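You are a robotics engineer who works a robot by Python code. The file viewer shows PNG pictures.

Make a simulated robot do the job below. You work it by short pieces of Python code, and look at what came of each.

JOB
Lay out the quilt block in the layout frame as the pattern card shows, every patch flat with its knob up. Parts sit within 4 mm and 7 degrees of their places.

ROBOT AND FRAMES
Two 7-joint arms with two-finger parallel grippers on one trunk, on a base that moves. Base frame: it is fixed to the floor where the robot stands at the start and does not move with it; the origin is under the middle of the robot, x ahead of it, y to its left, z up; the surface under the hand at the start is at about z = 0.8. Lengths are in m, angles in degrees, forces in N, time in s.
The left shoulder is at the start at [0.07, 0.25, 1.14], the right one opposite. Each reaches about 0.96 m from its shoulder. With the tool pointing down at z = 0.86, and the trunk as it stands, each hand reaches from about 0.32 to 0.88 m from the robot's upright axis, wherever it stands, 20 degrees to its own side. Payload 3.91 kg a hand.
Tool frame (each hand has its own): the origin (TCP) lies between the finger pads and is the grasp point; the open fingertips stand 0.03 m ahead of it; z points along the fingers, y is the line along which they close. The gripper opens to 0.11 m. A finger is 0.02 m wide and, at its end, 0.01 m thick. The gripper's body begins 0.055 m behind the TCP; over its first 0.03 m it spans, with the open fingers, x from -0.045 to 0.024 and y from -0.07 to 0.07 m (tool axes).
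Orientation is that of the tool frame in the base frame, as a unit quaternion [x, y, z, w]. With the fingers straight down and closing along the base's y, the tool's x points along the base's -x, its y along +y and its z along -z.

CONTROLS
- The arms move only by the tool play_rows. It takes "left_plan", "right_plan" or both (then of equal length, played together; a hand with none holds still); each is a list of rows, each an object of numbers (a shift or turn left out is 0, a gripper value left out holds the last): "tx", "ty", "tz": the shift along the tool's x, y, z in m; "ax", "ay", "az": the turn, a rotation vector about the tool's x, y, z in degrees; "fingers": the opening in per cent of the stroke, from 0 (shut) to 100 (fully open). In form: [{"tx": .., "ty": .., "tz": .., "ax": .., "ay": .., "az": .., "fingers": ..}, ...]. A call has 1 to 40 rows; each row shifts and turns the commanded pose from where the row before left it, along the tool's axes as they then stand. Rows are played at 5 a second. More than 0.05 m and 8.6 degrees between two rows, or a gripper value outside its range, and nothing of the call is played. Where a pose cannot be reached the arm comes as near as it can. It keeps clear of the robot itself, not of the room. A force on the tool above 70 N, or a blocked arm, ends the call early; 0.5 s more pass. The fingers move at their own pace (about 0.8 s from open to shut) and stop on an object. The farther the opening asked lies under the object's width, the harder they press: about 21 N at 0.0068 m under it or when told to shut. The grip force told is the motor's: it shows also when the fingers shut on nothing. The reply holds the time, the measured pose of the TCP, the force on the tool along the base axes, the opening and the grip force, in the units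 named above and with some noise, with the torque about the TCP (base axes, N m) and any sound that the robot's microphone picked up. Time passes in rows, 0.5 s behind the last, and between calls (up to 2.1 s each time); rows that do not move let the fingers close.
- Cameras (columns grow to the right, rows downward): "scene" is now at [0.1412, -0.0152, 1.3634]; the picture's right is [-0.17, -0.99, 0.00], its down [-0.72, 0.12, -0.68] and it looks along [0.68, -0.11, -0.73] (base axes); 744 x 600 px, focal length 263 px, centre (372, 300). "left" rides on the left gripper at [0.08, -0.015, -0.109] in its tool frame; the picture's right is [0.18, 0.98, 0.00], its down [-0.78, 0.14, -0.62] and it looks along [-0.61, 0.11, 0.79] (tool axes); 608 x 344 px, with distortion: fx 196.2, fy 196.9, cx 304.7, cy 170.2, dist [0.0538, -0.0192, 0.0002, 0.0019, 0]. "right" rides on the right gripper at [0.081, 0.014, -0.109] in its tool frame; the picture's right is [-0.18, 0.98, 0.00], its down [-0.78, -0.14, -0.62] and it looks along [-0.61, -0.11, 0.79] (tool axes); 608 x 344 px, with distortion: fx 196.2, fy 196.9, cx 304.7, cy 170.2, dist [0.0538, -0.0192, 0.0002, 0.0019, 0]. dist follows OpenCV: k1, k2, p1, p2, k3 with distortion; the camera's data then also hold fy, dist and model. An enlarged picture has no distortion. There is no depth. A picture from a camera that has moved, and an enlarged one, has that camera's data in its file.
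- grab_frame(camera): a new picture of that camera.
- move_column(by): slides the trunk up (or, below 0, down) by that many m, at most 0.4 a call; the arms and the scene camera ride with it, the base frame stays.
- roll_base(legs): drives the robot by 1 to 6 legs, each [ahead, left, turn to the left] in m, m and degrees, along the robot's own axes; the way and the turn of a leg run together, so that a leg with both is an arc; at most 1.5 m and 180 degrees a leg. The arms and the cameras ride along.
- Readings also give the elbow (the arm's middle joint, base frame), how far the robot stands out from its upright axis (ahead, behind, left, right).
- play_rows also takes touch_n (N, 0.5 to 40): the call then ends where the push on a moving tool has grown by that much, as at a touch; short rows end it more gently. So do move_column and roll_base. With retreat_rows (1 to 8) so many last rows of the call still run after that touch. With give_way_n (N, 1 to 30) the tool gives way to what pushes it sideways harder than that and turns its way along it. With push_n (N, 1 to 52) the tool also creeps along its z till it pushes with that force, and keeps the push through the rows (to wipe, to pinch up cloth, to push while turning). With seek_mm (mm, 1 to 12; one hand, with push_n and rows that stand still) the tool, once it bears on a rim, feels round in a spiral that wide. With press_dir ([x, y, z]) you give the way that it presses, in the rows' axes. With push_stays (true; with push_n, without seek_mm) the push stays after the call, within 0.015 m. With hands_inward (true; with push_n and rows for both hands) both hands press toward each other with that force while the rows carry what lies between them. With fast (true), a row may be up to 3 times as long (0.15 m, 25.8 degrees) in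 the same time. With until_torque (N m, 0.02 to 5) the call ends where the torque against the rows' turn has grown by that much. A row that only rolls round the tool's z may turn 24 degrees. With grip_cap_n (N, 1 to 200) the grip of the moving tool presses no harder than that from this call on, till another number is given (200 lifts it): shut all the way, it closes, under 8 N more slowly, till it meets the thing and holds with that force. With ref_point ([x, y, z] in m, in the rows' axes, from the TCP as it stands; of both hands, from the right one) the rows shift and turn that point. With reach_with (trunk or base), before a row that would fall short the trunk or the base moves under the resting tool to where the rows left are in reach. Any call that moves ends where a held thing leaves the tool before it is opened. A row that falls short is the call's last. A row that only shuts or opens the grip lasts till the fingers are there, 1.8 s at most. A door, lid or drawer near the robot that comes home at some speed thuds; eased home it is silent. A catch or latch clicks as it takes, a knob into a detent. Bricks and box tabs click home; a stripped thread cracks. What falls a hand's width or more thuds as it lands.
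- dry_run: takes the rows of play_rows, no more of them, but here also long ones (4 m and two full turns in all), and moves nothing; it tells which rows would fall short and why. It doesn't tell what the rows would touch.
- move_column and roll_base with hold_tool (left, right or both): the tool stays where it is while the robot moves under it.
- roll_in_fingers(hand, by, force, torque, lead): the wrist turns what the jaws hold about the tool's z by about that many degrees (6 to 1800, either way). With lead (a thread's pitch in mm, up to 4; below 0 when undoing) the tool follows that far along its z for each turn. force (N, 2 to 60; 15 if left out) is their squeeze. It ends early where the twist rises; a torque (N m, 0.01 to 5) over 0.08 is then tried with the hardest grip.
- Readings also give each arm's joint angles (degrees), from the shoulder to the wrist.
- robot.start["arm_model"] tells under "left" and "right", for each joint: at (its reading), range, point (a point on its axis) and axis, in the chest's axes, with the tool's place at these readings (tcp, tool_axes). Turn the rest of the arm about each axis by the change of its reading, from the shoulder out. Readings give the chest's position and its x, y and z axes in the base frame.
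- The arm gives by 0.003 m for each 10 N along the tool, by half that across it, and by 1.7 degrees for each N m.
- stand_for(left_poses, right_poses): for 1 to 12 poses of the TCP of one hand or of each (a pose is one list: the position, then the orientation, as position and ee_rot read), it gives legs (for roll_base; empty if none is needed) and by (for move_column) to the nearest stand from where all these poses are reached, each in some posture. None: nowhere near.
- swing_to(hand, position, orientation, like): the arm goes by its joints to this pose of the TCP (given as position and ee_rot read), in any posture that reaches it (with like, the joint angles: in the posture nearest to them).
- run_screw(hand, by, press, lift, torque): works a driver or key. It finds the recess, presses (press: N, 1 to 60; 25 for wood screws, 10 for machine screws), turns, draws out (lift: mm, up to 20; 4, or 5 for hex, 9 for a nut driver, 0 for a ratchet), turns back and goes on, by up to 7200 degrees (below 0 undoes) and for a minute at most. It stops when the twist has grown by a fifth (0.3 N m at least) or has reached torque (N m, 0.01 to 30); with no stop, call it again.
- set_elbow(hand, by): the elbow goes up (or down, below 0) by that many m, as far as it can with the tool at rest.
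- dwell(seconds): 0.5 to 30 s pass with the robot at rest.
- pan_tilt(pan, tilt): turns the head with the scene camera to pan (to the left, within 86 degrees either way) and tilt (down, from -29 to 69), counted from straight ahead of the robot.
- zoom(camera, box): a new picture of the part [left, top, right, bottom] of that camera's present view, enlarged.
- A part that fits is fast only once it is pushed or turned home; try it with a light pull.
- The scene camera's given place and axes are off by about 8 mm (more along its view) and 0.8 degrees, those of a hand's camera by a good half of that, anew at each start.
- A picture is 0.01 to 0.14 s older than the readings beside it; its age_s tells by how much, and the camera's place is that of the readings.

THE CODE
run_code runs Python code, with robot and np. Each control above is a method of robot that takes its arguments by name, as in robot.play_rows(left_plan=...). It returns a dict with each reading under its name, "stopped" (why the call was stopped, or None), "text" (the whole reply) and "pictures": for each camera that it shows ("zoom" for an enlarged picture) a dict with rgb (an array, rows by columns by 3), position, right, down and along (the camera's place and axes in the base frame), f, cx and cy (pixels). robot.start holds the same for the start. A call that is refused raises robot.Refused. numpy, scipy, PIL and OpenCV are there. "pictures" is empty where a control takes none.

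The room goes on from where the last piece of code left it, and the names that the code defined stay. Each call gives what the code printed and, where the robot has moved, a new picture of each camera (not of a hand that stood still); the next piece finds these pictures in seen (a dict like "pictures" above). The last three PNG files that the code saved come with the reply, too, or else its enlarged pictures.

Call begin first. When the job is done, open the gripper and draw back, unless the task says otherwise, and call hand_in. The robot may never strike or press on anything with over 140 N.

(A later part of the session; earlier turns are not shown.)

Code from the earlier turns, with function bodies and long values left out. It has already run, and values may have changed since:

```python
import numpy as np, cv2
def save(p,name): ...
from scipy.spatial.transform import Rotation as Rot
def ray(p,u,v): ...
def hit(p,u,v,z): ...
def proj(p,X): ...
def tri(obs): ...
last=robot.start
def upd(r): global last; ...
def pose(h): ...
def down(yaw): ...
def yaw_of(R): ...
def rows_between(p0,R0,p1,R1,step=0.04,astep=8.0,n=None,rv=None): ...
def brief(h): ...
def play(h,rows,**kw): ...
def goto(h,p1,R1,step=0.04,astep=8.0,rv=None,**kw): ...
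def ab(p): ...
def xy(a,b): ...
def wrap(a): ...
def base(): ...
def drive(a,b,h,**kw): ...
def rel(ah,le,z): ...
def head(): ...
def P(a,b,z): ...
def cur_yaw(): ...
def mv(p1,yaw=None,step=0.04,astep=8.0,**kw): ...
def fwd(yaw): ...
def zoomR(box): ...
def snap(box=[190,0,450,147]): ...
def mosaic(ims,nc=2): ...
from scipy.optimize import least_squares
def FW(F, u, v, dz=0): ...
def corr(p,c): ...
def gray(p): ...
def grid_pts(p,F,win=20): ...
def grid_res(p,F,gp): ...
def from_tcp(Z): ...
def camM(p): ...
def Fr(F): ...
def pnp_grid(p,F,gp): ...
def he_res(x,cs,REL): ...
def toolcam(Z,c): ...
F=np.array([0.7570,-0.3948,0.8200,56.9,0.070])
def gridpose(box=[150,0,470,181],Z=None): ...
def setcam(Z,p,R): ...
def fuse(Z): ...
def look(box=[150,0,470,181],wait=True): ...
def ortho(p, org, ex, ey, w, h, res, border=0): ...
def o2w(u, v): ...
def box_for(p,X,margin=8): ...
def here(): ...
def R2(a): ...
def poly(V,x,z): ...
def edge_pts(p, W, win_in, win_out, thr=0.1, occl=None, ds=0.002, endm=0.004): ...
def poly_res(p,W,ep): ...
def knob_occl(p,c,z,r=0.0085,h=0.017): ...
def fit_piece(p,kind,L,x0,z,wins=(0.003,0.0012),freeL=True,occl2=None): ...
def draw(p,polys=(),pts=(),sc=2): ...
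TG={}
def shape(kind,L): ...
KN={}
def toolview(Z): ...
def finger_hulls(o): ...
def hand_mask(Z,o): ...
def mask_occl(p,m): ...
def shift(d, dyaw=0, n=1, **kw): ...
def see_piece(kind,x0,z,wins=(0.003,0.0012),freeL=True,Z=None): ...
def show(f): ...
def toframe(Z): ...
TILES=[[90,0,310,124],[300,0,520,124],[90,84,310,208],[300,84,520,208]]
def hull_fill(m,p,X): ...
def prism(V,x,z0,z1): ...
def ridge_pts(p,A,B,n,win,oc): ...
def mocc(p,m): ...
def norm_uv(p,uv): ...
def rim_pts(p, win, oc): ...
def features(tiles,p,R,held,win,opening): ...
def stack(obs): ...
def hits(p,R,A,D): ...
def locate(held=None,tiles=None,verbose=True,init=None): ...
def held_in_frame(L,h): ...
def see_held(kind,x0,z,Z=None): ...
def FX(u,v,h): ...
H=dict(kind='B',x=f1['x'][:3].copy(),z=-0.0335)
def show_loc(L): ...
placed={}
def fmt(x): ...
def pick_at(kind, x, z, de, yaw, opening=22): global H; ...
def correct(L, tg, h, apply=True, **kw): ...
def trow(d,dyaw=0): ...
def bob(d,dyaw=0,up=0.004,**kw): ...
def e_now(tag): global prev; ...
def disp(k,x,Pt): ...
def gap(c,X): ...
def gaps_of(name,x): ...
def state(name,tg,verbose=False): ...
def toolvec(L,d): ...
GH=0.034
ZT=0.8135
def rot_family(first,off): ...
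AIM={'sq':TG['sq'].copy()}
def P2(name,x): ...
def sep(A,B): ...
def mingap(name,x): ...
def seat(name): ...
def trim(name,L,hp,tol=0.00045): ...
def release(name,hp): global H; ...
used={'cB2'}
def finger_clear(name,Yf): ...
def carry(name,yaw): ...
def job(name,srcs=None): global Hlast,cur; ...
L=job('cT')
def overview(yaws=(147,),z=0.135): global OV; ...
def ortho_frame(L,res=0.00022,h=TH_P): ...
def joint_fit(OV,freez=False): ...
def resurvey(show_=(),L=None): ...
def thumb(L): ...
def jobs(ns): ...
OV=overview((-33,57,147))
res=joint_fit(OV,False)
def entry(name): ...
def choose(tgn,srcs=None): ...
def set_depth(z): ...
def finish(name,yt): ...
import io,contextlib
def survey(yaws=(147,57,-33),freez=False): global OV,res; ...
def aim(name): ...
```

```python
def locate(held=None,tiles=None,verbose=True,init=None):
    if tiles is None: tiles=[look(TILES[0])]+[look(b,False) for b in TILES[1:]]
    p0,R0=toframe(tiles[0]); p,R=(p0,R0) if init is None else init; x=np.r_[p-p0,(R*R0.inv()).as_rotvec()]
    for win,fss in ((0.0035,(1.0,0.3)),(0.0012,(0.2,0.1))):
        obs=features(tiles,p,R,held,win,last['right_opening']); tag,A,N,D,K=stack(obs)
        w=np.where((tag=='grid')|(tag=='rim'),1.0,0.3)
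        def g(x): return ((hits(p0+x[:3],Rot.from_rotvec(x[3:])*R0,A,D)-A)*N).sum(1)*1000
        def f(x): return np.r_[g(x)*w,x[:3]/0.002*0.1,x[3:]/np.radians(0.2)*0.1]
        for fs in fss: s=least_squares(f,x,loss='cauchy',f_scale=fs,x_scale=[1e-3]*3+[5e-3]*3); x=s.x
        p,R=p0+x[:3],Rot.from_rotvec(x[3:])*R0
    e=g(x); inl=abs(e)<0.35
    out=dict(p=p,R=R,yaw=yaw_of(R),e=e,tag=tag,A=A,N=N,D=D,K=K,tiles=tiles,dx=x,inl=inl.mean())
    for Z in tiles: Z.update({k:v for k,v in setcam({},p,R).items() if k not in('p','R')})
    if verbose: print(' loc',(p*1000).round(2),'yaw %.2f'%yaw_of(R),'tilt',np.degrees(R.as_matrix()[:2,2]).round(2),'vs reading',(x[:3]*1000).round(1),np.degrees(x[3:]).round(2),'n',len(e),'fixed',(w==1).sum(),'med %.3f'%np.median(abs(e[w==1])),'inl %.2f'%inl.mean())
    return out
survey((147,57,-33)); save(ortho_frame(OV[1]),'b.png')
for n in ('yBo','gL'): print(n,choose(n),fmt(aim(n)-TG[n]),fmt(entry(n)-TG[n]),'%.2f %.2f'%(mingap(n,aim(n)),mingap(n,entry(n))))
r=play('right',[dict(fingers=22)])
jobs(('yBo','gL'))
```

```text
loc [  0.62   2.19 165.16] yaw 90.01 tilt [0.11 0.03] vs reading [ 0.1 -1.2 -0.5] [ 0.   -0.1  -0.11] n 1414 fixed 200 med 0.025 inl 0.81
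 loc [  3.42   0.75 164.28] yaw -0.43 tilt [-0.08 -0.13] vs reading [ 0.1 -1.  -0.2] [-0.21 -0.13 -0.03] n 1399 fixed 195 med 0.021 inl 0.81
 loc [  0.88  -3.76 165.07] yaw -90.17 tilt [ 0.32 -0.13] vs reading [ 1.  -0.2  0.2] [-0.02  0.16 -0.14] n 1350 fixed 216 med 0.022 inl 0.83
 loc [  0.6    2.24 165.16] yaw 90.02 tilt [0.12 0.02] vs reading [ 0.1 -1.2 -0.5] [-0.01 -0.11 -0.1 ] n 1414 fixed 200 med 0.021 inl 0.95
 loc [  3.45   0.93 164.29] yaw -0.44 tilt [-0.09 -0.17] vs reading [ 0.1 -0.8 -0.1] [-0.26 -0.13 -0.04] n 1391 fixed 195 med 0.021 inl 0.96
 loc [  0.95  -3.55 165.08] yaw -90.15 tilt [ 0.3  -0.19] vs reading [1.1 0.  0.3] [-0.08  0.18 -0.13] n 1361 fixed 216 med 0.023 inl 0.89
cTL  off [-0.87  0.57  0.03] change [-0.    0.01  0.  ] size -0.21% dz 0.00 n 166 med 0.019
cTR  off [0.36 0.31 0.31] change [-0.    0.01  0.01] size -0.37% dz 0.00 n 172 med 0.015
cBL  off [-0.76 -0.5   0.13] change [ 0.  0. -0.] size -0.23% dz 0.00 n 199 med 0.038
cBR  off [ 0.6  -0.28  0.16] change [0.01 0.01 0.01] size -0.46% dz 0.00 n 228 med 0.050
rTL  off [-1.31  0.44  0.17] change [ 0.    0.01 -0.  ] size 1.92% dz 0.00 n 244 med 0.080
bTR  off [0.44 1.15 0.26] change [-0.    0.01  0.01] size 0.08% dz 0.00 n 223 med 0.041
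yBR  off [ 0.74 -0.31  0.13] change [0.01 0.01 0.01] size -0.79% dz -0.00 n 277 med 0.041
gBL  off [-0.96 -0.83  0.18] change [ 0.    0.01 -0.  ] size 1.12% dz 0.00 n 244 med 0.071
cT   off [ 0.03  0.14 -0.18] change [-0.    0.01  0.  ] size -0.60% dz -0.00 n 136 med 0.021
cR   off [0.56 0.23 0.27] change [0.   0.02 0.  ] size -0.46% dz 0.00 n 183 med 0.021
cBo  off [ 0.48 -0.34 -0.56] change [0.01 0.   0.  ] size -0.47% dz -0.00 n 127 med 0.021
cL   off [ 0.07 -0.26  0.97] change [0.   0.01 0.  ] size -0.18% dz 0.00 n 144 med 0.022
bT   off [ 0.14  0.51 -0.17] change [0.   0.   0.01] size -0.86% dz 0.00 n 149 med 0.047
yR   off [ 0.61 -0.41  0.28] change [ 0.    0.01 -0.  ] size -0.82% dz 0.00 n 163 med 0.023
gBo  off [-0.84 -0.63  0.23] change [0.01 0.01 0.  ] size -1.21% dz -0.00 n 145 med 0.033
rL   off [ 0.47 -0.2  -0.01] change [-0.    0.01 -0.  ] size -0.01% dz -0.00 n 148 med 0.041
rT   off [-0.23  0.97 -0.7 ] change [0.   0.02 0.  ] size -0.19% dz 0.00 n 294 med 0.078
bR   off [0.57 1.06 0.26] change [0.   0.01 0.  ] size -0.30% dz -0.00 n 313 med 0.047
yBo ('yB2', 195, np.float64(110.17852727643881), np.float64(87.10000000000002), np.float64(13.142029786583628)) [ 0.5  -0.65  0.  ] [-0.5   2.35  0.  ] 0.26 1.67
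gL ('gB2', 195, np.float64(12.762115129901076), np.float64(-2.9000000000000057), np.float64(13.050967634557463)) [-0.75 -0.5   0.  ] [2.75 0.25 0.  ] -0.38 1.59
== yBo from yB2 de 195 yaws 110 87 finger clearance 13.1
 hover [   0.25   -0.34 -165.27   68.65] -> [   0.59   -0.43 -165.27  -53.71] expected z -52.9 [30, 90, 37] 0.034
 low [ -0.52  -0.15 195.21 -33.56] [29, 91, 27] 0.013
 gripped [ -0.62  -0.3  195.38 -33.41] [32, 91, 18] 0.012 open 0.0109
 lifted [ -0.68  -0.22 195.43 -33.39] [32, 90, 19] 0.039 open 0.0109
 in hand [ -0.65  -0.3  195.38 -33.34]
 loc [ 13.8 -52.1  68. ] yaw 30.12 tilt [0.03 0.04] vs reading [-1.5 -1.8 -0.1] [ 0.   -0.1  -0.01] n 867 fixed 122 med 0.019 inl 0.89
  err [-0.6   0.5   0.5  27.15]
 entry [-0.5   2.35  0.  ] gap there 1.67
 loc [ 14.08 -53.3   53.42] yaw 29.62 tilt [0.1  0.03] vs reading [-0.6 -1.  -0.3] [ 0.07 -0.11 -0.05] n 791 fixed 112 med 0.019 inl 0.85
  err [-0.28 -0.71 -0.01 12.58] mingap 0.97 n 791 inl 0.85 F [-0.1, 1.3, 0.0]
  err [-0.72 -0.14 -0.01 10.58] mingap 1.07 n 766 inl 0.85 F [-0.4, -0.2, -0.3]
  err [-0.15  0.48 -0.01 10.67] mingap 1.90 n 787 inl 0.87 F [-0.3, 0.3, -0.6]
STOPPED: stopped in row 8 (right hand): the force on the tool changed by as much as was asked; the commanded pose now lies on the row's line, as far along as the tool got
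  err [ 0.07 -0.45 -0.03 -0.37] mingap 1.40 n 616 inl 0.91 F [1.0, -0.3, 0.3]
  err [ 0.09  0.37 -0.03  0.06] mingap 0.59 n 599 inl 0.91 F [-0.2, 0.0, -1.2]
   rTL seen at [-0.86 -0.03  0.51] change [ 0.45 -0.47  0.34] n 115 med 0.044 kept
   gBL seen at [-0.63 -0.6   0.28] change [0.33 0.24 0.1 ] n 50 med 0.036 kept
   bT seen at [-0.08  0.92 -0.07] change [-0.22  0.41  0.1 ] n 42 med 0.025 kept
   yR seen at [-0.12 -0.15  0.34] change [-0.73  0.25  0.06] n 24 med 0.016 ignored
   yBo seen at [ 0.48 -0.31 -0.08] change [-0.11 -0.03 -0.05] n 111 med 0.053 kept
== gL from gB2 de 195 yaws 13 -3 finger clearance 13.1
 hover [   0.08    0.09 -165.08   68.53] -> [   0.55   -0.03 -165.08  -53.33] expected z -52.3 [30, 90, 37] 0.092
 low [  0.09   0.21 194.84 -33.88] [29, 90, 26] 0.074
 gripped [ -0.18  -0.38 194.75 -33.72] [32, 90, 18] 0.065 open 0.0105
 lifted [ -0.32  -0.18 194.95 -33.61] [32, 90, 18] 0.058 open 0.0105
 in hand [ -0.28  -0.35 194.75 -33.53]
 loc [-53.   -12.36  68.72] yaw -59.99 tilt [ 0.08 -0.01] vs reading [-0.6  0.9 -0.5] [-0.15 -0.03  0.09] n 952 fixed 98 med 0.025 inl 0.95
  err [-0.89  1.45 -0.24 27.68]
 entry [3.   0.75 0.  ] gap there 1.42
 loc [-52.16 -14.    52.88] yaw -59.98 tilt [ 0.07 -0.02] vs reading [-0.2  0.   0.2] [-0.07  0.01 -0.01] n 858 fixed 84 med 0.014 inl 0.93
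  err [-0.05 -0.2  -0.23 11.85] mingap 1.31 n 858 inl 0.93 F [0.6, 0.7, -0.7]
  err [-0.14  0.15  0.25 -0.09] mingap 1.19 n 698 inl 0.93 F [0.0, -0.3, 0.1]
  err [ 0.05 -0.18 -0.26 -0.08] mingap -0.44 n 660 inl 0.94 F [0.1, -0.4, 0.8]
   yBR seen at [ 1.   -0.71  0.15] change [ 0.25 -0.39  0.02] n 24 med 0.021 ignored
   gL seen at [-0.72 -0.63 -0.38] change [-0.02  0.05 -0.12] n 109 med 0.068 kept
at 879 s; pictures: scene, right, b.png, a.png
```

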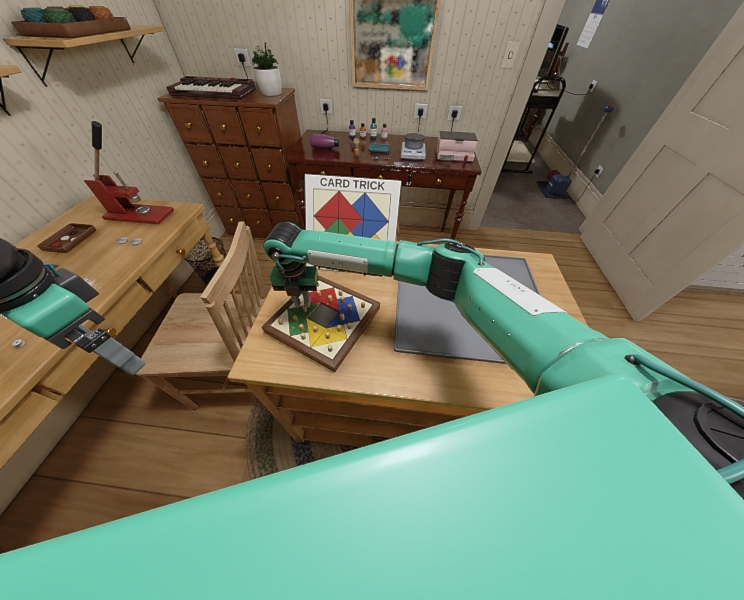

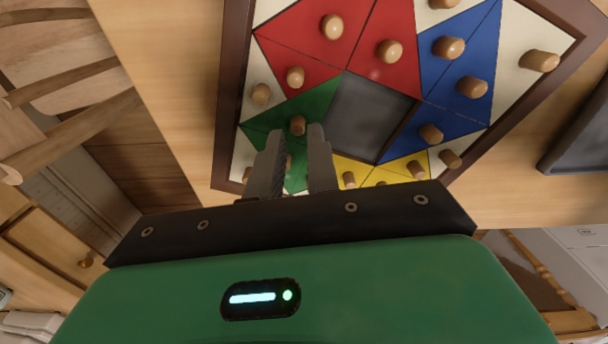

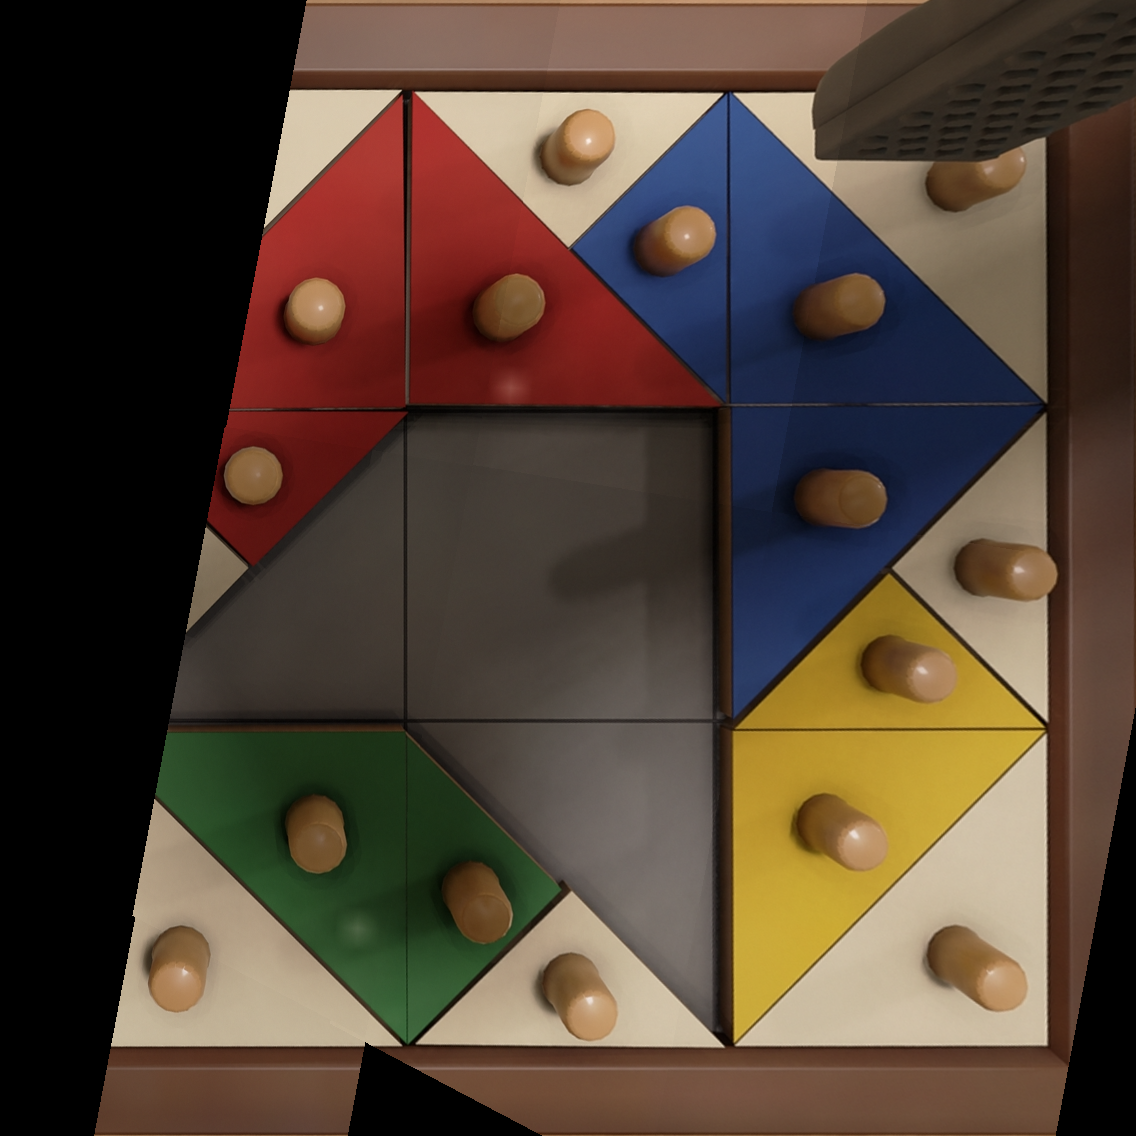

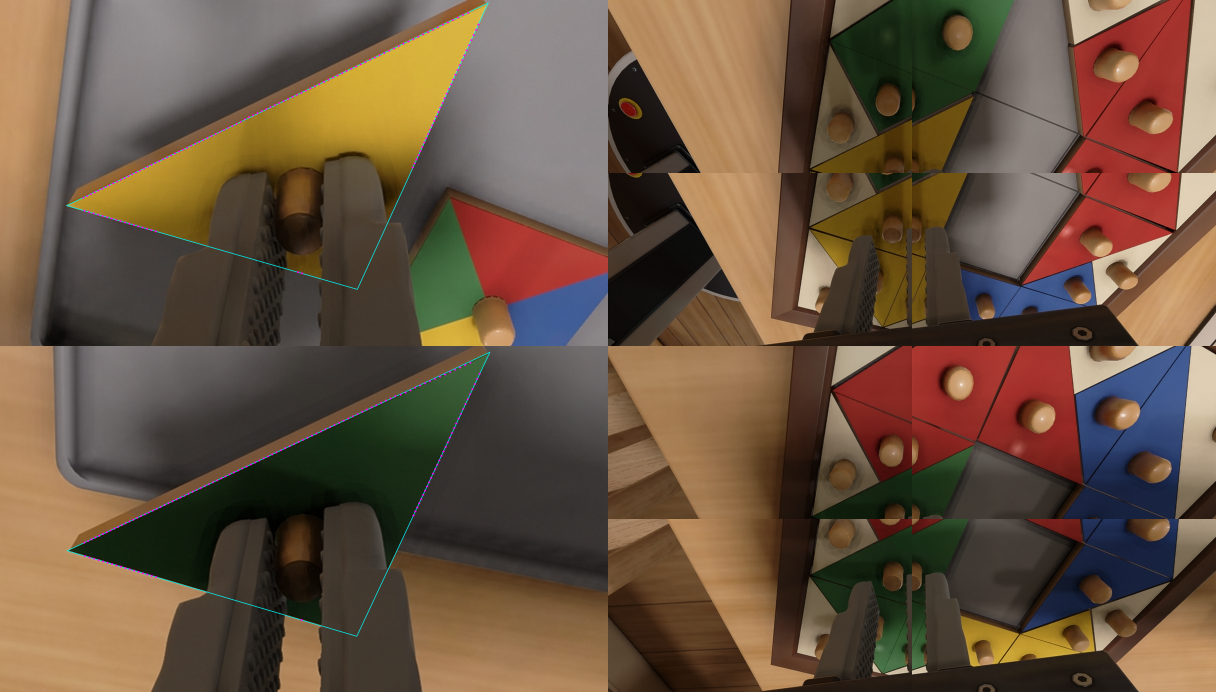

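```python
survey((-33,57,147))
im=ortho_frame(OV[2],res=0.0001); n=im.shape[0]; c=n//2; im=np.clip(im[c-480:c+480,c-480:c+480]*1.5,0,255).astype(np.uint8).copy()
e=entry('sq'); print(fmt(e-TG['sq']),mingap('sq',e),[(k,round(1000*sep(P2('sq',e),P2(k,v)),2)) for k,v in placed.items() if sep(P2('sq',e),P2(k,v))<0.004])
cv2.polylines(im,[np.round((P2('sq',e)*[1e4,-1e4]+480)*16).astype(np.int32)],True,(0,255,255),1,cv2.LINE_AA,4); save(im,'a.png')
```

```text
loc [  1.63  -3.7  164.48] yaw -90.03 tilt [-0.33 -0.38] vs reading [-0.   0.3  0.1] [-0.09  0.21 -0.07] n 1504 fixed 157 med 0.021 inl 0.95
 loc [  3.58  -0.5  165.02] yaw -0.09 tilt [ 0.28 -0.03] vs reading [-1.  -0.1  0.3] [-0.09 -0.1   0.05] n 1540 fixed 158 med 0.031 inl 0.94
 loc [ -0.88   3.32 166.04] yaw 89.83 tilt [0.04 0.09] vs reading [-0.4 -1.6 -0.7] [ 0.14 -0.05 -0.02] n 1530 fixed 155 med 0.021 inl 0.98
 loc [  1.62  -3.75 164.48] yaw -90.03 tilt [-0.33 -0.37] vs reading [-0.   0.3  0.1] [-0.08  0.21 -0.07] n 1509 fixed 157 med 0.016 inl 0.94
 loc [  3.59  -0.6  165.03] yaw -0.10 tilt [ 0.27 -0.  ] vs reading [-1.  -0.2  0.3] [-0.07 -0.1   0.04] n 1535 fixed 158 med 0.025 inl 0.98
 loc [ -0.91   3.27 166.05] yaw 89.82 tilt [0.05 0.1 ] vs reading [-0.4 -1.6 -0.7] [ 0.15 -0.06 -0.03] n 1530 fixed 156 med 0.023 inl 0.97
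cTL  off [-0.87  0.56  0.03] change [ 0. -0. -0.] size -0.27% dz -0.00 n 170 med 0.016
cTR  off [0.35 0.32 0.33] change [ 0.01 -0.01 -0.  ] size -0.37% dz -0.00 n 172 med 0.012
cBL  off [-0.76 -0.51  0.14] change [-0.01 -0.   -0.  ] size -0.25% dz 0.00 n 196 med 0.035
cBR  off [ 0.61 -0.27  0.16] change [-0.01 -0.01 -0.01] size -0.48% dz 0.00 n 222 med 0.038
rTL  off [-0.72 -0.01  0.5 ] change [ 0. -0. -0.] size -0.48% dz 0.00 n 236 med 0.032
bTR  off [0.45 1.11 0.27] change [ 0.   -0.01 -0.01] size 0.15% dz 0.00 n 220 med 0.046
yBR  off [ 0.75 -0.3   0.13] change [-0.01 -0.01 -0.01] size -0.75% dz -0.00 n 276 med 0.056
gBL  off [-0.88 -0.97  0.14] change [-0.01 -0.01 -0.  ] size 0.97% dz 0.00 n 245 med 0.056
cT   off [ 0.02  0.12 -0.17] change [ 0. -0. -0.] size -0.58% dz -0.00 n 133 med 0.022
cR   off [0.57 0.22 0.27] change [-0.   -0.01 -0.  ] size -0.50% dz -0.00 n 190 med 0.021
cBo  off [ 0.46 -0.35 -0.54] change [-0.01 -0.   -0.  ] size -0.55% dz 0.00 n 125 med 0.020
cL   off [-0.06 -0.12  0.69] change [-0.   -0.01 -0.  ] size -0.46% dz -0.00 n 139 med 0.029
bT   off [ 0.12  0.52 -0.15] change [ 0.   -0.01 -0.01] size -0.77% dz 0.00 n 144 med 0.041
yR   off [ 0.61 -0.41  0.29] change [-0.   -0.01 -0.  ] size -0.88% dz -0.00 n 166 med 0.018
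gBo  off [-0.85 -0.69  0.19] change [-0.01 -0.01 -0.  ] size -1.38% dz 0.00 n 147 med 0.031
rL   off [ 0.28 -0.23  0.05] change [-0.   -0.01 -0.  ] size 0.01% dz -0.00 n 146 med 0.033
rT   off [-0.23  0.92 -0.65] change [ 0.   -0.01 -0.01] size -0.18% dz 0.00 n 295 med 0.061
bR   off [0.54 1.03 0.26] change [-0.   -0.01 -0.  ] size -0.30% dz -0.00 n 312 med 0.053
yBo  off [ 0.43 -0.3  -0.13] change [-0.01 -0.01 -0.  ] size -0.35% dz -0.00 n 305 med 0.026
gL   off [-0.51 -0.54 -0.1 ] change [-0.   -0.01 -0.  ] size -0.37% dz 0.00 n 264 med 0.047
[0.25 0.   0.  ] 0.7912508227721702 [('rTL', np.float64(1.4)), ('bTR', np.float64(1.61)), ('yBR', np.float64(1.05)), ('gBL', np.float64(1.78)), ('bT', np.float64(1.5)), ('yR', np.float64(1.46)), ('gBo', np.float64(2.1)), ('rL', np.float64(1.01)), ('rT', np.float64(0.96)), ('bR', np.float64(0.8)), ('yBo', np.float64(0.79)), ('gL', np.float64(1.27))]
at 889 s; pictures: scene, right, a.png
```

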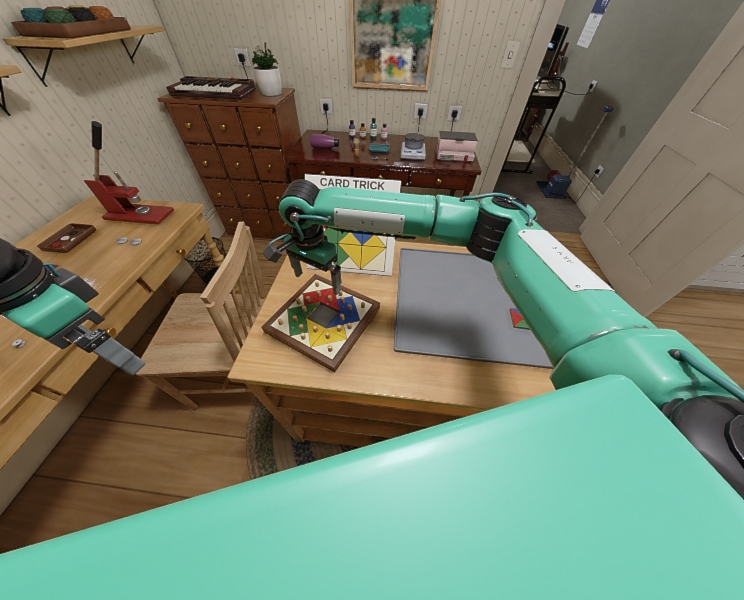

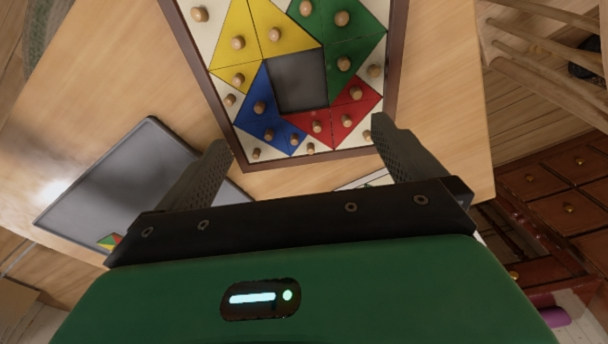

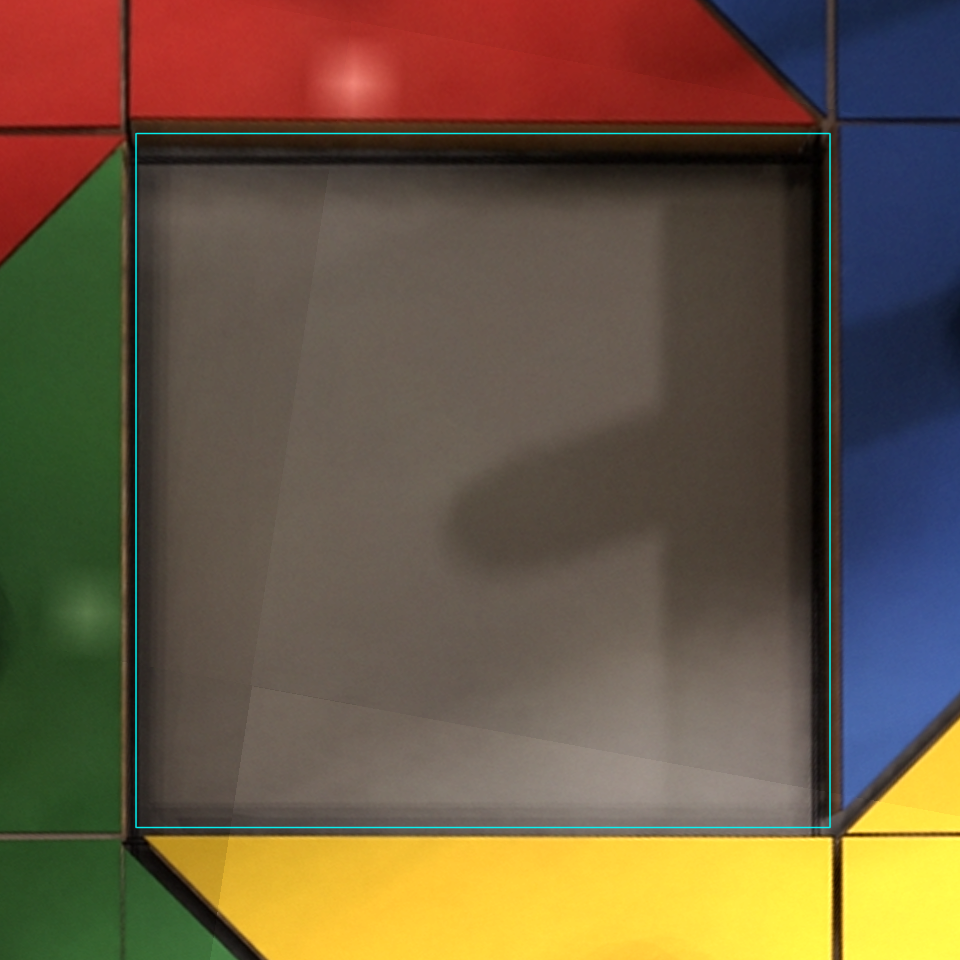

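```python
BOXH=[185,45,425,181]
AIM['sq']=np.array([0.0001,0.0001,89.85])
def entry(name): return AIM[name].copy()
r=play('right',[dict(fingers=22)])
yp=KN['sq'][2]-135+360; yt=90+F[3]-135; print(yp,yt)
pick_at('Q',KN['sq'],ZT,135,yp); used.add('sq'); Hlast=H
L=carry('sq',yt); L,hp,err=state('sq',AIM['sq'],True)
save(mosaic([show(H['f']),show(H['f2'])],1),'a.png'); save(show_loc(L),'b.png')
```

```text
122.62874063261762 12.099999999999994
 hover [  -0.91   -0.52 -225.14   69.44] -> [  -0.95   -0.51 -225.14  -55.32] expected z -55.4 [57, 62, 13, 15] 0.101
Traceback (most recent call last):
  File "code59", line 7, in <module>
    pick_at('Q',KN['sq'],ZT,135,yp); used.add('sq'); Hlast=H
    ~~~~~~~^^^^^^^^^^^^^^^^^^^^^^^^
  File "code36", line 18, in pick_at
    assert min(sorted(f['n'])[-3:])>=3 and abs(f['xz'][3]-X[2])<0.0035 and f['rms']<0.1
           ^^^^^^^^^^^^^^^^^^^^^^^^^^^^^^^^^^^^^^^^^^^^^^^^^^^^^^^^^^^^^^^^^^^^^^^^^^^^
AssertionError
at 897 s; pictures: scene, right, 1908_zoom.png
```

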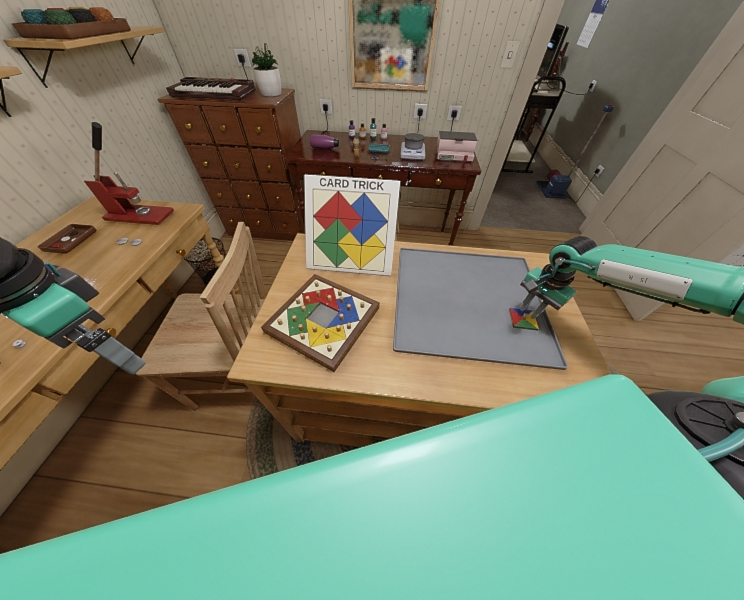

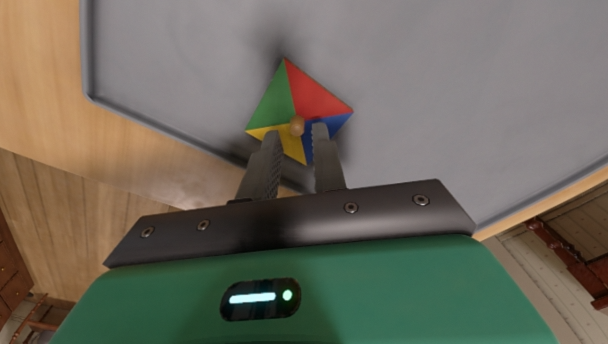

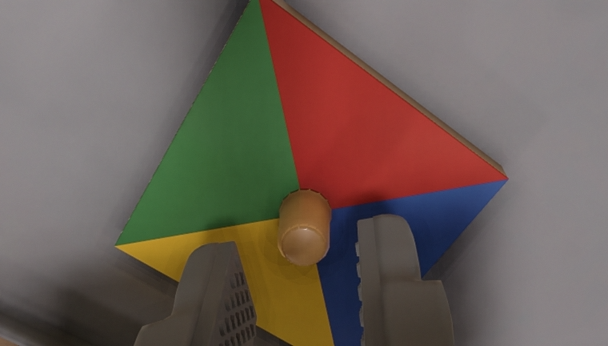

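```python
f=H; r=shift([f['xz'][0],f['xz'][1],0],wrap(f['xz'][2]-135))
r=shift([0,0,f['xz'][3]+GH],n=5,touch_n=4.0); assert not r['stopped']
f=see_held('Q',[0,0,135],-GH); print(' low',fmt(f['xz']),f['n'],'%.3f'%f['rms'])
if 0.0008<np.hypot(*f['xz'][:2])<0.003: r=shift([f['xz'][0],f['xz'][1],0])
r=play('right',[dict(fingers=0)])
f=see_held('Q',[0,0,135],-GH); print(' gripped',fmt(f['xz']),f['n'],'%.3f'%f['rms'],last['right_opening']); assert 0.009<last['right_opening']<0.0135
H=dict(kind='Q',x=f['xz'][:3].copy(),z=f['xz'][3],f=f)
r=shift([0,0,0.012],n=3); r=shift([0,0,0.05],n=2)
f=see_held('Q',H['x'],H['z']); print(' lifted',fmt(f['xz']),f['n'],'%.3f'%f['rms']); H['f2']=f; used.add('sq'); Hlast=H
L=carry('sq',yt); L,hp,err=state('sq',AIM['sq'],True)
f=see_held('Q',H['x'],H['z']); print(' over hole',fmt(f['xz']),f['n'],'%.3f'%f['rms'])
save(mosaic([show(H['f']),show(H['f2'])],1),'a.png'); save(show_loc(L),'b.png')
```

```text
low [  0.25   0.31 135.43 -33.29] [52, 62, 22, 13] 0.069
 gripped [  0.06  -0.18 135.46 -33.16] [54, 60, 9, 24] 0.057 0.0105
 lifted [  0.12  -0.14 135.46 -33.36] [62, 62, 10, 24] 0.047
 loc [ 0.57  2.59 68.14] yaw -44.86 tilt [ 0.05 -0.06] vs reading [-0.2 -0.1 -0.2] [-0.06 -0.01 -0.04] n 1082 fixed 165 med 0.020 inl 0.94
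  err [ 0.41  2.29  0.75 27.49]
 loc [ 0.08  1.47 53.44] yaw -45.84 tilt [0.01 0.39] vs reading [ 0.1 -0.2 -0.2] [-0.1   0.   -0.03] n 1026 fixed 142 med 0.023 inl 0.93
  err [-0.1   1.43 -0.23 12.78] mingap -0.35 n 1026 inl 0.93 F [-0.6, 0.7, 0.0]
 over hole [  0.03  -0.22 135.43 -33.28] [49, 56, 9, 24] 0.042
at 911 s; pictures: scene, right, a.png, b.png
```

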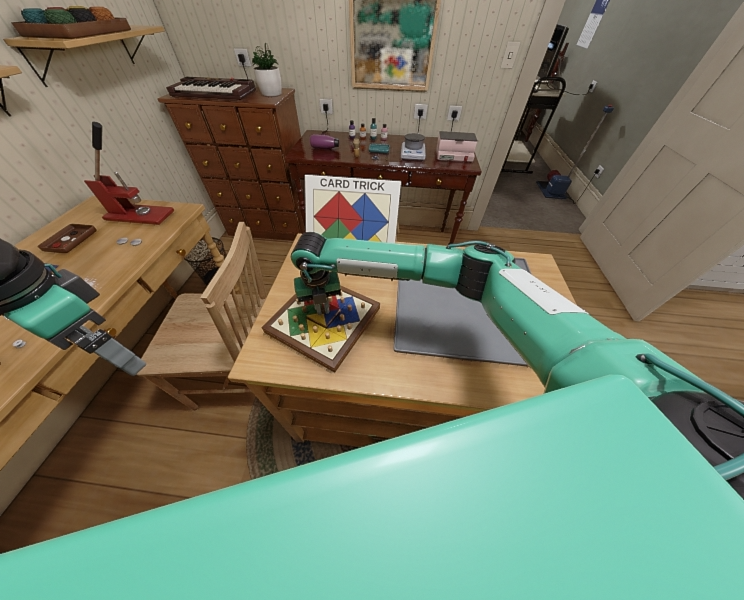

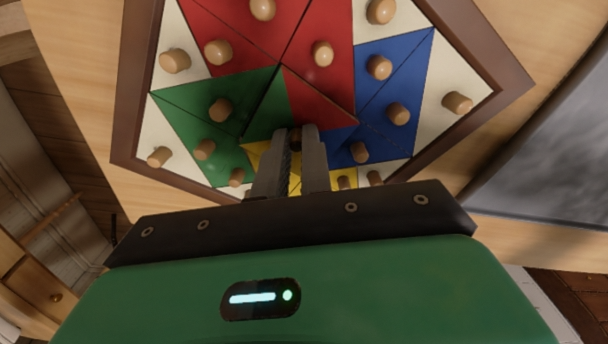

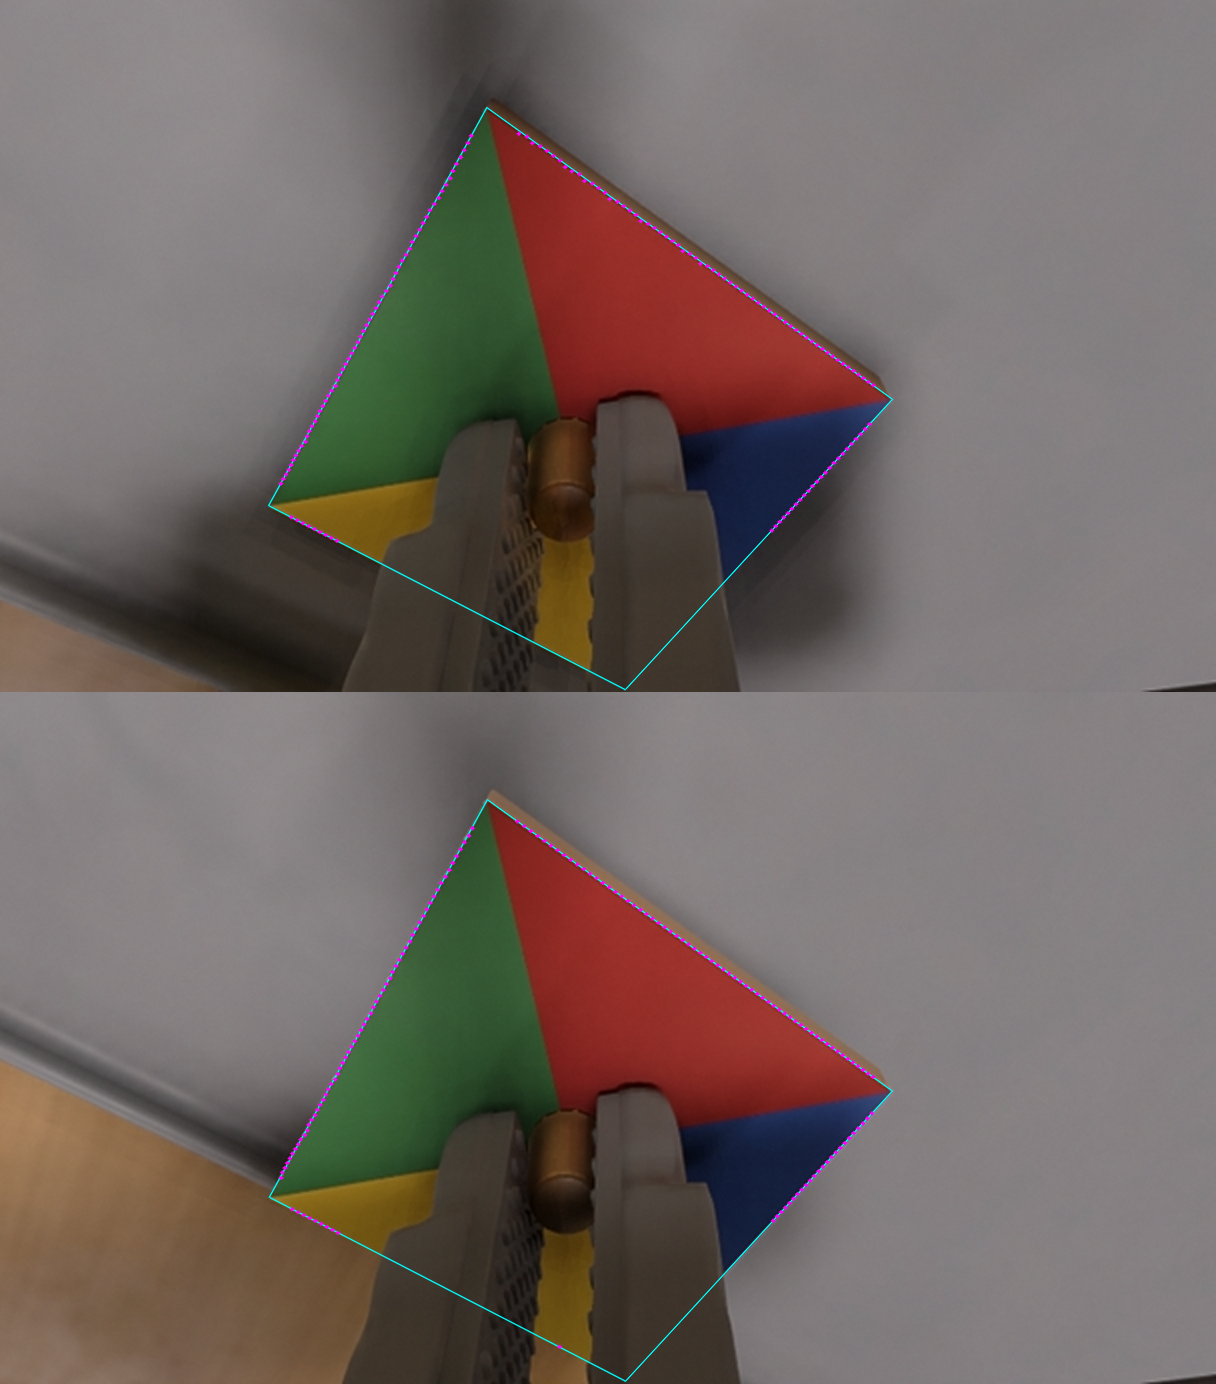

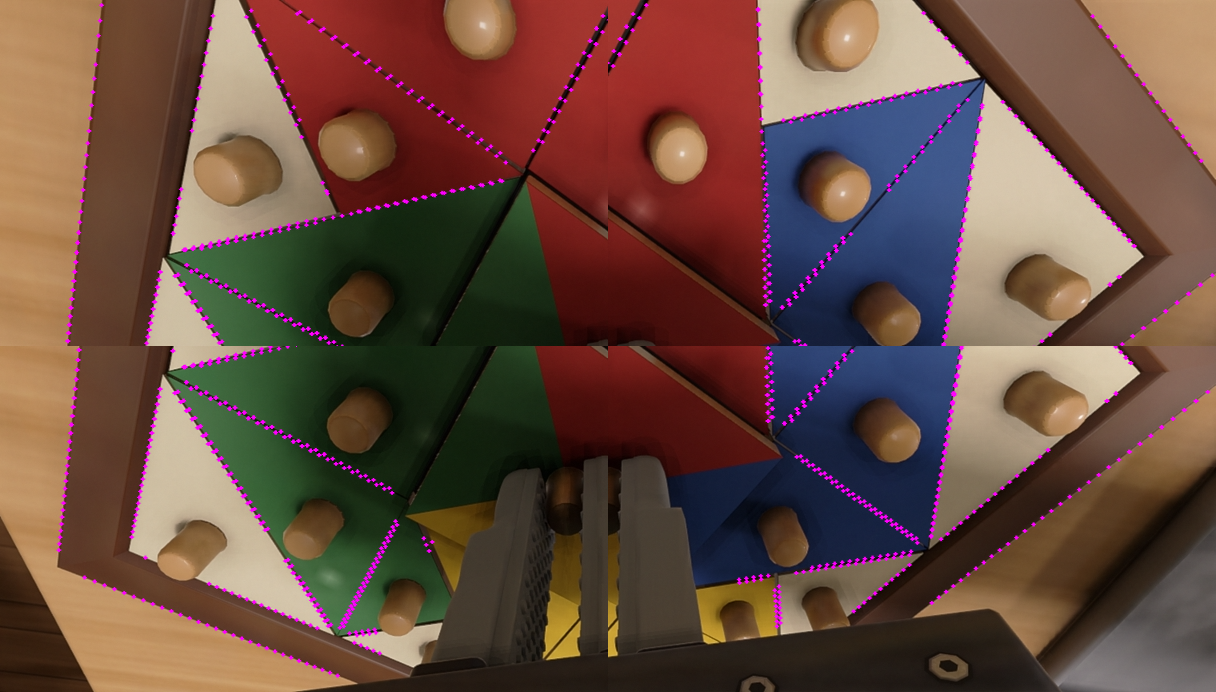

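```python
H['x']=np.array([0.00005,-0.00018,135.45]); H['z']=-0.03327; tg=AIM['sq']
for i,g in enumerate((1.0,0.6,0.45,0.35,0.3,0.3,0.3)):
    r=bob(toolvec(L,[-g*err[0],-g*err[1],(0.0098-err[3])*(1 if i==0 else 0.6)]),-err[2]*(1 if i==0 else 0.5),up=0.002,touch_n=3.0); assert not r['stopped']
    L,hp,err=state('sq',tg)
    if i>=2 and mingap('sq',hp[:3])>0.55: break
d=toolvec(L,[-0.25*err[0],-0.25*err[1],-err[3]-0.0012]); n=8
r=play('right',[trow([d[0],d[1],d[2]/n])]+[trow([0,0,d[2]/n])]*(n-1),touch_n=2.5)
L,hp,err=state('sq',tg)
f=see_held('Q',H['x'],H['z']); print(' in hand',fmt(f['xz']),f['n'],'%.3f'%f['rms']); save(mosaic(L['tiles']),'a.png')
```

```text
err [ 0.35 -0.05 -0.24  9.27] mingap 0.38 n 1004 inl 0.94 F [0.1, -0.5, 0.4]
  err [0.83 0.35 0.28 9.62] mingap 0.20 n 1006 inl 0.93 F [-0.5, -0.4, -0.1]
  err [-0.24 -0.15  0.28 10.16] mingap 0.54 n 1005 inl 0.93 F [0.5, 0.0, -0.4]
  err [ 0.23  0.51 -0.22  9.96] mingap 0.50 n 1005 inl 0.94 F [0.6, -0.3, -0.2]
  err [-0.1   0.47 -0.22  9.68] mingap 0.61 n 1011 inl 0.94 F [0.5, 0.1, -0.4]
STOPPED: stopped in row 8 (right hand): the force on the tool changed by as much as was asked; the commanded pose now lies on the row's line, as far along as the tool got
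  err [ 0.21 -0.52 -0.22  0.15] mingap 0.30 n 968 inl 0.94 F [-0.7, 0.1, 0.1]
 in hand [  0.05  -0.14 135.4  -33.48] [33, 62, 10, 24] 0.071
at 922 s; pictures: scene, right, a.png
```

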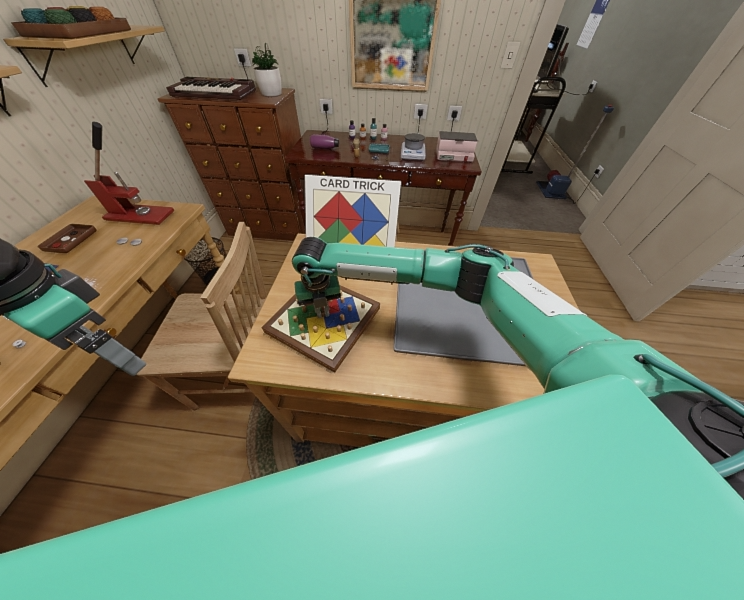

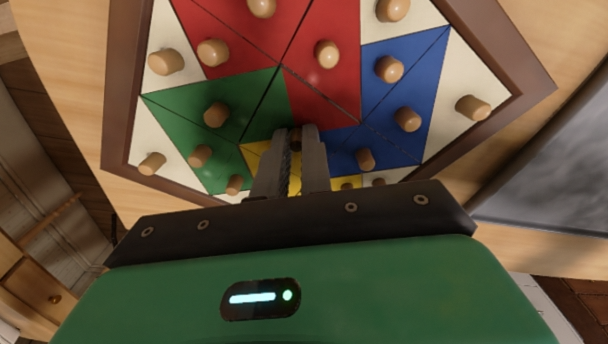

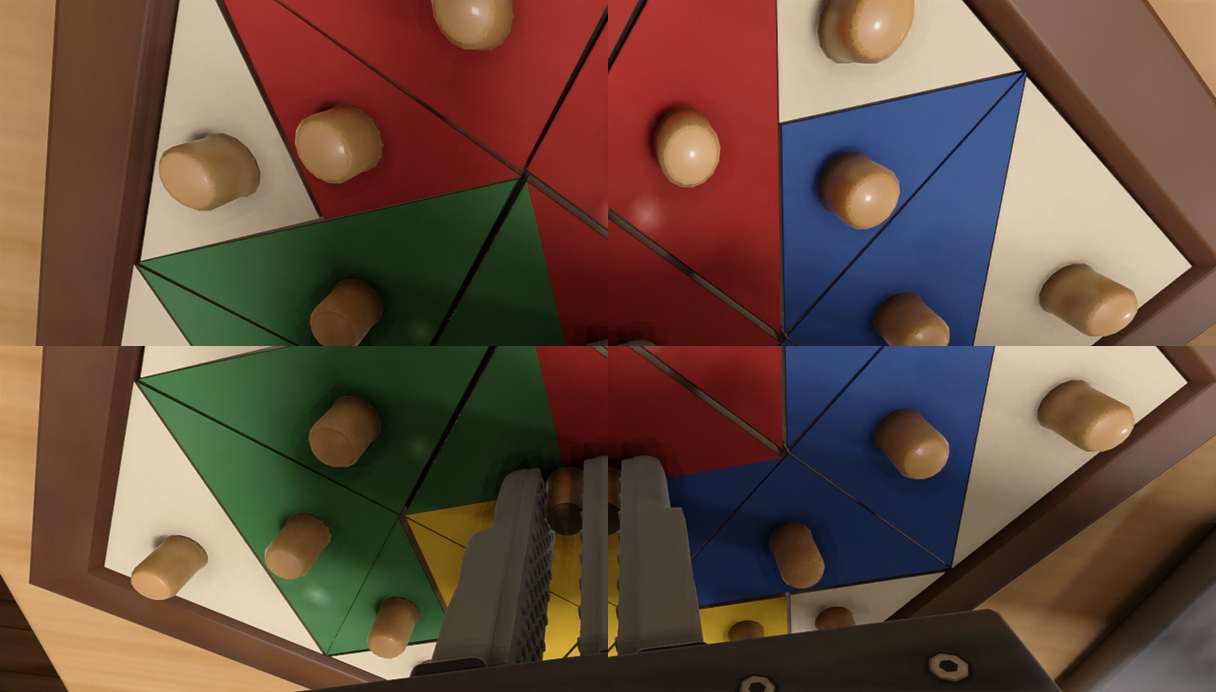

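```python
L=release('sq',hp)
survey((-33,57,147,222),freez=True)
print('worst shift mm %.2f, worst turn deg %.2f, worst height mm %.2f'%(max(np.hypot(*(x[:2]-TG[k][:2])) for k,x in res.items())*1000,max(abs(wrap(x[2]-TG[k][2])) for k,x in res.items()),max(abs(x[4]) for x in res.values())*1000),len(res))
A_=ortho_frame(OV[0],res=0.0003);B_=ortho_frame(OV[2],res=0.0003); n=A_.shape[0]; B_[n//2:]=A_[n//2:]
save(B_,'a.png')
```

```text
gBL seen at [-0.12 -0.83  0.14] change [0.76 0.14 0.01] n 112 med 0.053 kept
   yBo seen at [ 0.28 -0.77 -0.44] change [-0.15 -0.47 -0.31] n 26 med 0.042 ignored
   sq seen at [ 0.34 -0.34 -0.37] change [ 0.03  0.08 -0.01] n 100 med 0.054 kept
 loc [  1.34  -3.45 165.1 ] yaw -89.83 tilt [-0.6  -0.03] vs reading [ 0.2  0.7 -0.1] [-0.11  0.19 -0.04] n 1651 fixed 156 med 0.018 inl 0.94
 loc [  3.36  -0.22 165.41] yaw -0.15 tilt [ 0.35 -0.37] vs reading [-0.3 -0.9 -0.1] [-0.09  0.    0.02] n 1684 fixed 160 med 0.023 inl 0.93
 loc [  0.18   2.72 165.57] yaw 89.60 tilt [0.29 0.3 ] vs reading [-0.2 -2.   0.2] [ 0.12 -0.08 -0.02] n 1677 fixed 157 med 0.029 inl 0.96
 loc [ -3.47  -1.12 164.17] yaw 164.92 tilt [-0.34  0.15] vs reading [ 0.7 -1.1  0.4] [ 0.11  0.05 -0.05] n 1745 fixed 169 med 0.029 inl 0.92
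 loc [  1.35  -3.43 165.1 ] yaw -89.83 tilt [-0.61 -0.03] vs reading [ 0.2  0.7 -0. ] [-0.11  0.19 -0.05] n 1656 fixed 156 med 0.016 inl 0.98
 loc [  3.41  -0.13 165.4 ] yaw -0.16 tilt [ 0.33 -0.4 ] vs reading [-0.3 -0.8 -0.1] [-0.11  0.01  0.  ] n 1684 fixed 160 med 0.025 inl 0.95
 loc [  0.22   2.79 165.57] yaw 89.60 tilt [0.28 0.29] vs reading [-0.2 -1.9  0.2] [ 0.11 -0.07 -0.03] n 1676 fixed 157 med 0.023 inl 0.97
 loc [ -3.46  -1.07 164.18] yaw 164.91 tilt [-0.34  0.14] vs reading [ 0.7 -1.   0.4] [ 0.1   0.05 -0.05] n 1743 fixed 168 med 0.024 inl 0.98
cTL  off [-0.87  0.59  0.01] change [ 0.01  0.   -0.  ] size -0.26% dz 0.02 n 238 med 0.021
cTR  off [0.34 0.3  0.33] change [-0.   -0.01 -0.  ] size -0.36% dz 0.01 n 276 med 0.016
cBL  off [-0.76 -0.46  0.12] change [ 0.02  0.03 -0.  ] size -0.30% dz 0.07 n 271 med 0.016
cBR  off [ 0.41 -0.13  0.11] change [-0.18  0.13 -0.05] size -0.76% dz 0.40 n 220 med 0.018
rTL  off [-0.73 -0.01  0.46] change [ 0.05 -0.03 -0.01] size -0.71% dz 0.15 n 314 med 0.040
bTR  off [0.19 1.   0.1 ] change [-0.03 -0.11  0.08] size -0.43% dz 0.45 n 345 med 0.060
yBR  off [ 0.75 -0.29  0.13] change [ 0.01 -0.   -0.  ] size -0.69% dz -0.03 n 315 med 0.046
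gBL  off [-0.53 -0.47  0.2 ] change [ 0.05  0.04 -0.01] size -1.04% dz 0.16 n 342 med 0.046
cT   off [ 0.02  0.15 -0.18] change [ 0.01  0.03 -0.  ] size -0.61% dz -0.05 n 194 med 0.017
cR   off [0.56 0.24 0.26] change [ 0.  0. -0.] size -0.50% dz -0.00 n 215 med 0.019
cBo  off [ 0.43 -0.36 -0.54] change [-0.  0. -0.] size -0.49% dz -0.01 n 196 med 0.023
cL   off [-0.09 -0.07  0.67] change [-0.03  0.02 -0.  ] size -0.45% dz -0.08 n 203 med 0.015
bT   off [ 0.15  0.5  -0.14] change [ 0.01  0.02 -0.01] size -0.89% dz -0.03 n 201 med 0.049
yR   off [ 0.6  -0.4   0.29] change [ 0.02 -0.   -0.01] size -0.79% dz -0.07 n 206 med 0.025
gBo  off [-0.88 -0.62  0.21] change [0.01 0.06 0.  ] size -1.55% dz 0.15 n 202 med 0.038
rL   off [ 0.58 -0.05  0.03] change [ 0.02  0.01 -0.02] size -0.99% dz 0.06 n 210 med 0.038
rT   off [-0.21  0.89 -0.63] change [ 0.03 -0.04  0.02] size -0.22% dz 0.12 n 395 med 0.066
bR   off [0.67 1.15 0.2 ] change [-0.  0. -0.] size -0.44% dz 0.02 n 420 med 0.027
yBo  off [ 0.43 -0.36 -0.18] change [-0.02  0.03 -0.01] size -0.57% dz 0.11 n 396 med 0.034
gL   off [-0.54 -0.53 -0.13] change [ 0.05  0.03 -0.03] size -0.48% dz 0.16 n 386 med 0.060
sq   off [ 0.56 -0.44 -0.35] change [0.   0.01 0.  ] size -0.20% dz -0.11 n 573 med 0.041
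worst shift mm 1.33, worst turn deg 0.67, worst height mm 0.45 21
at 937 s; pictures: scene, right, a.png
```

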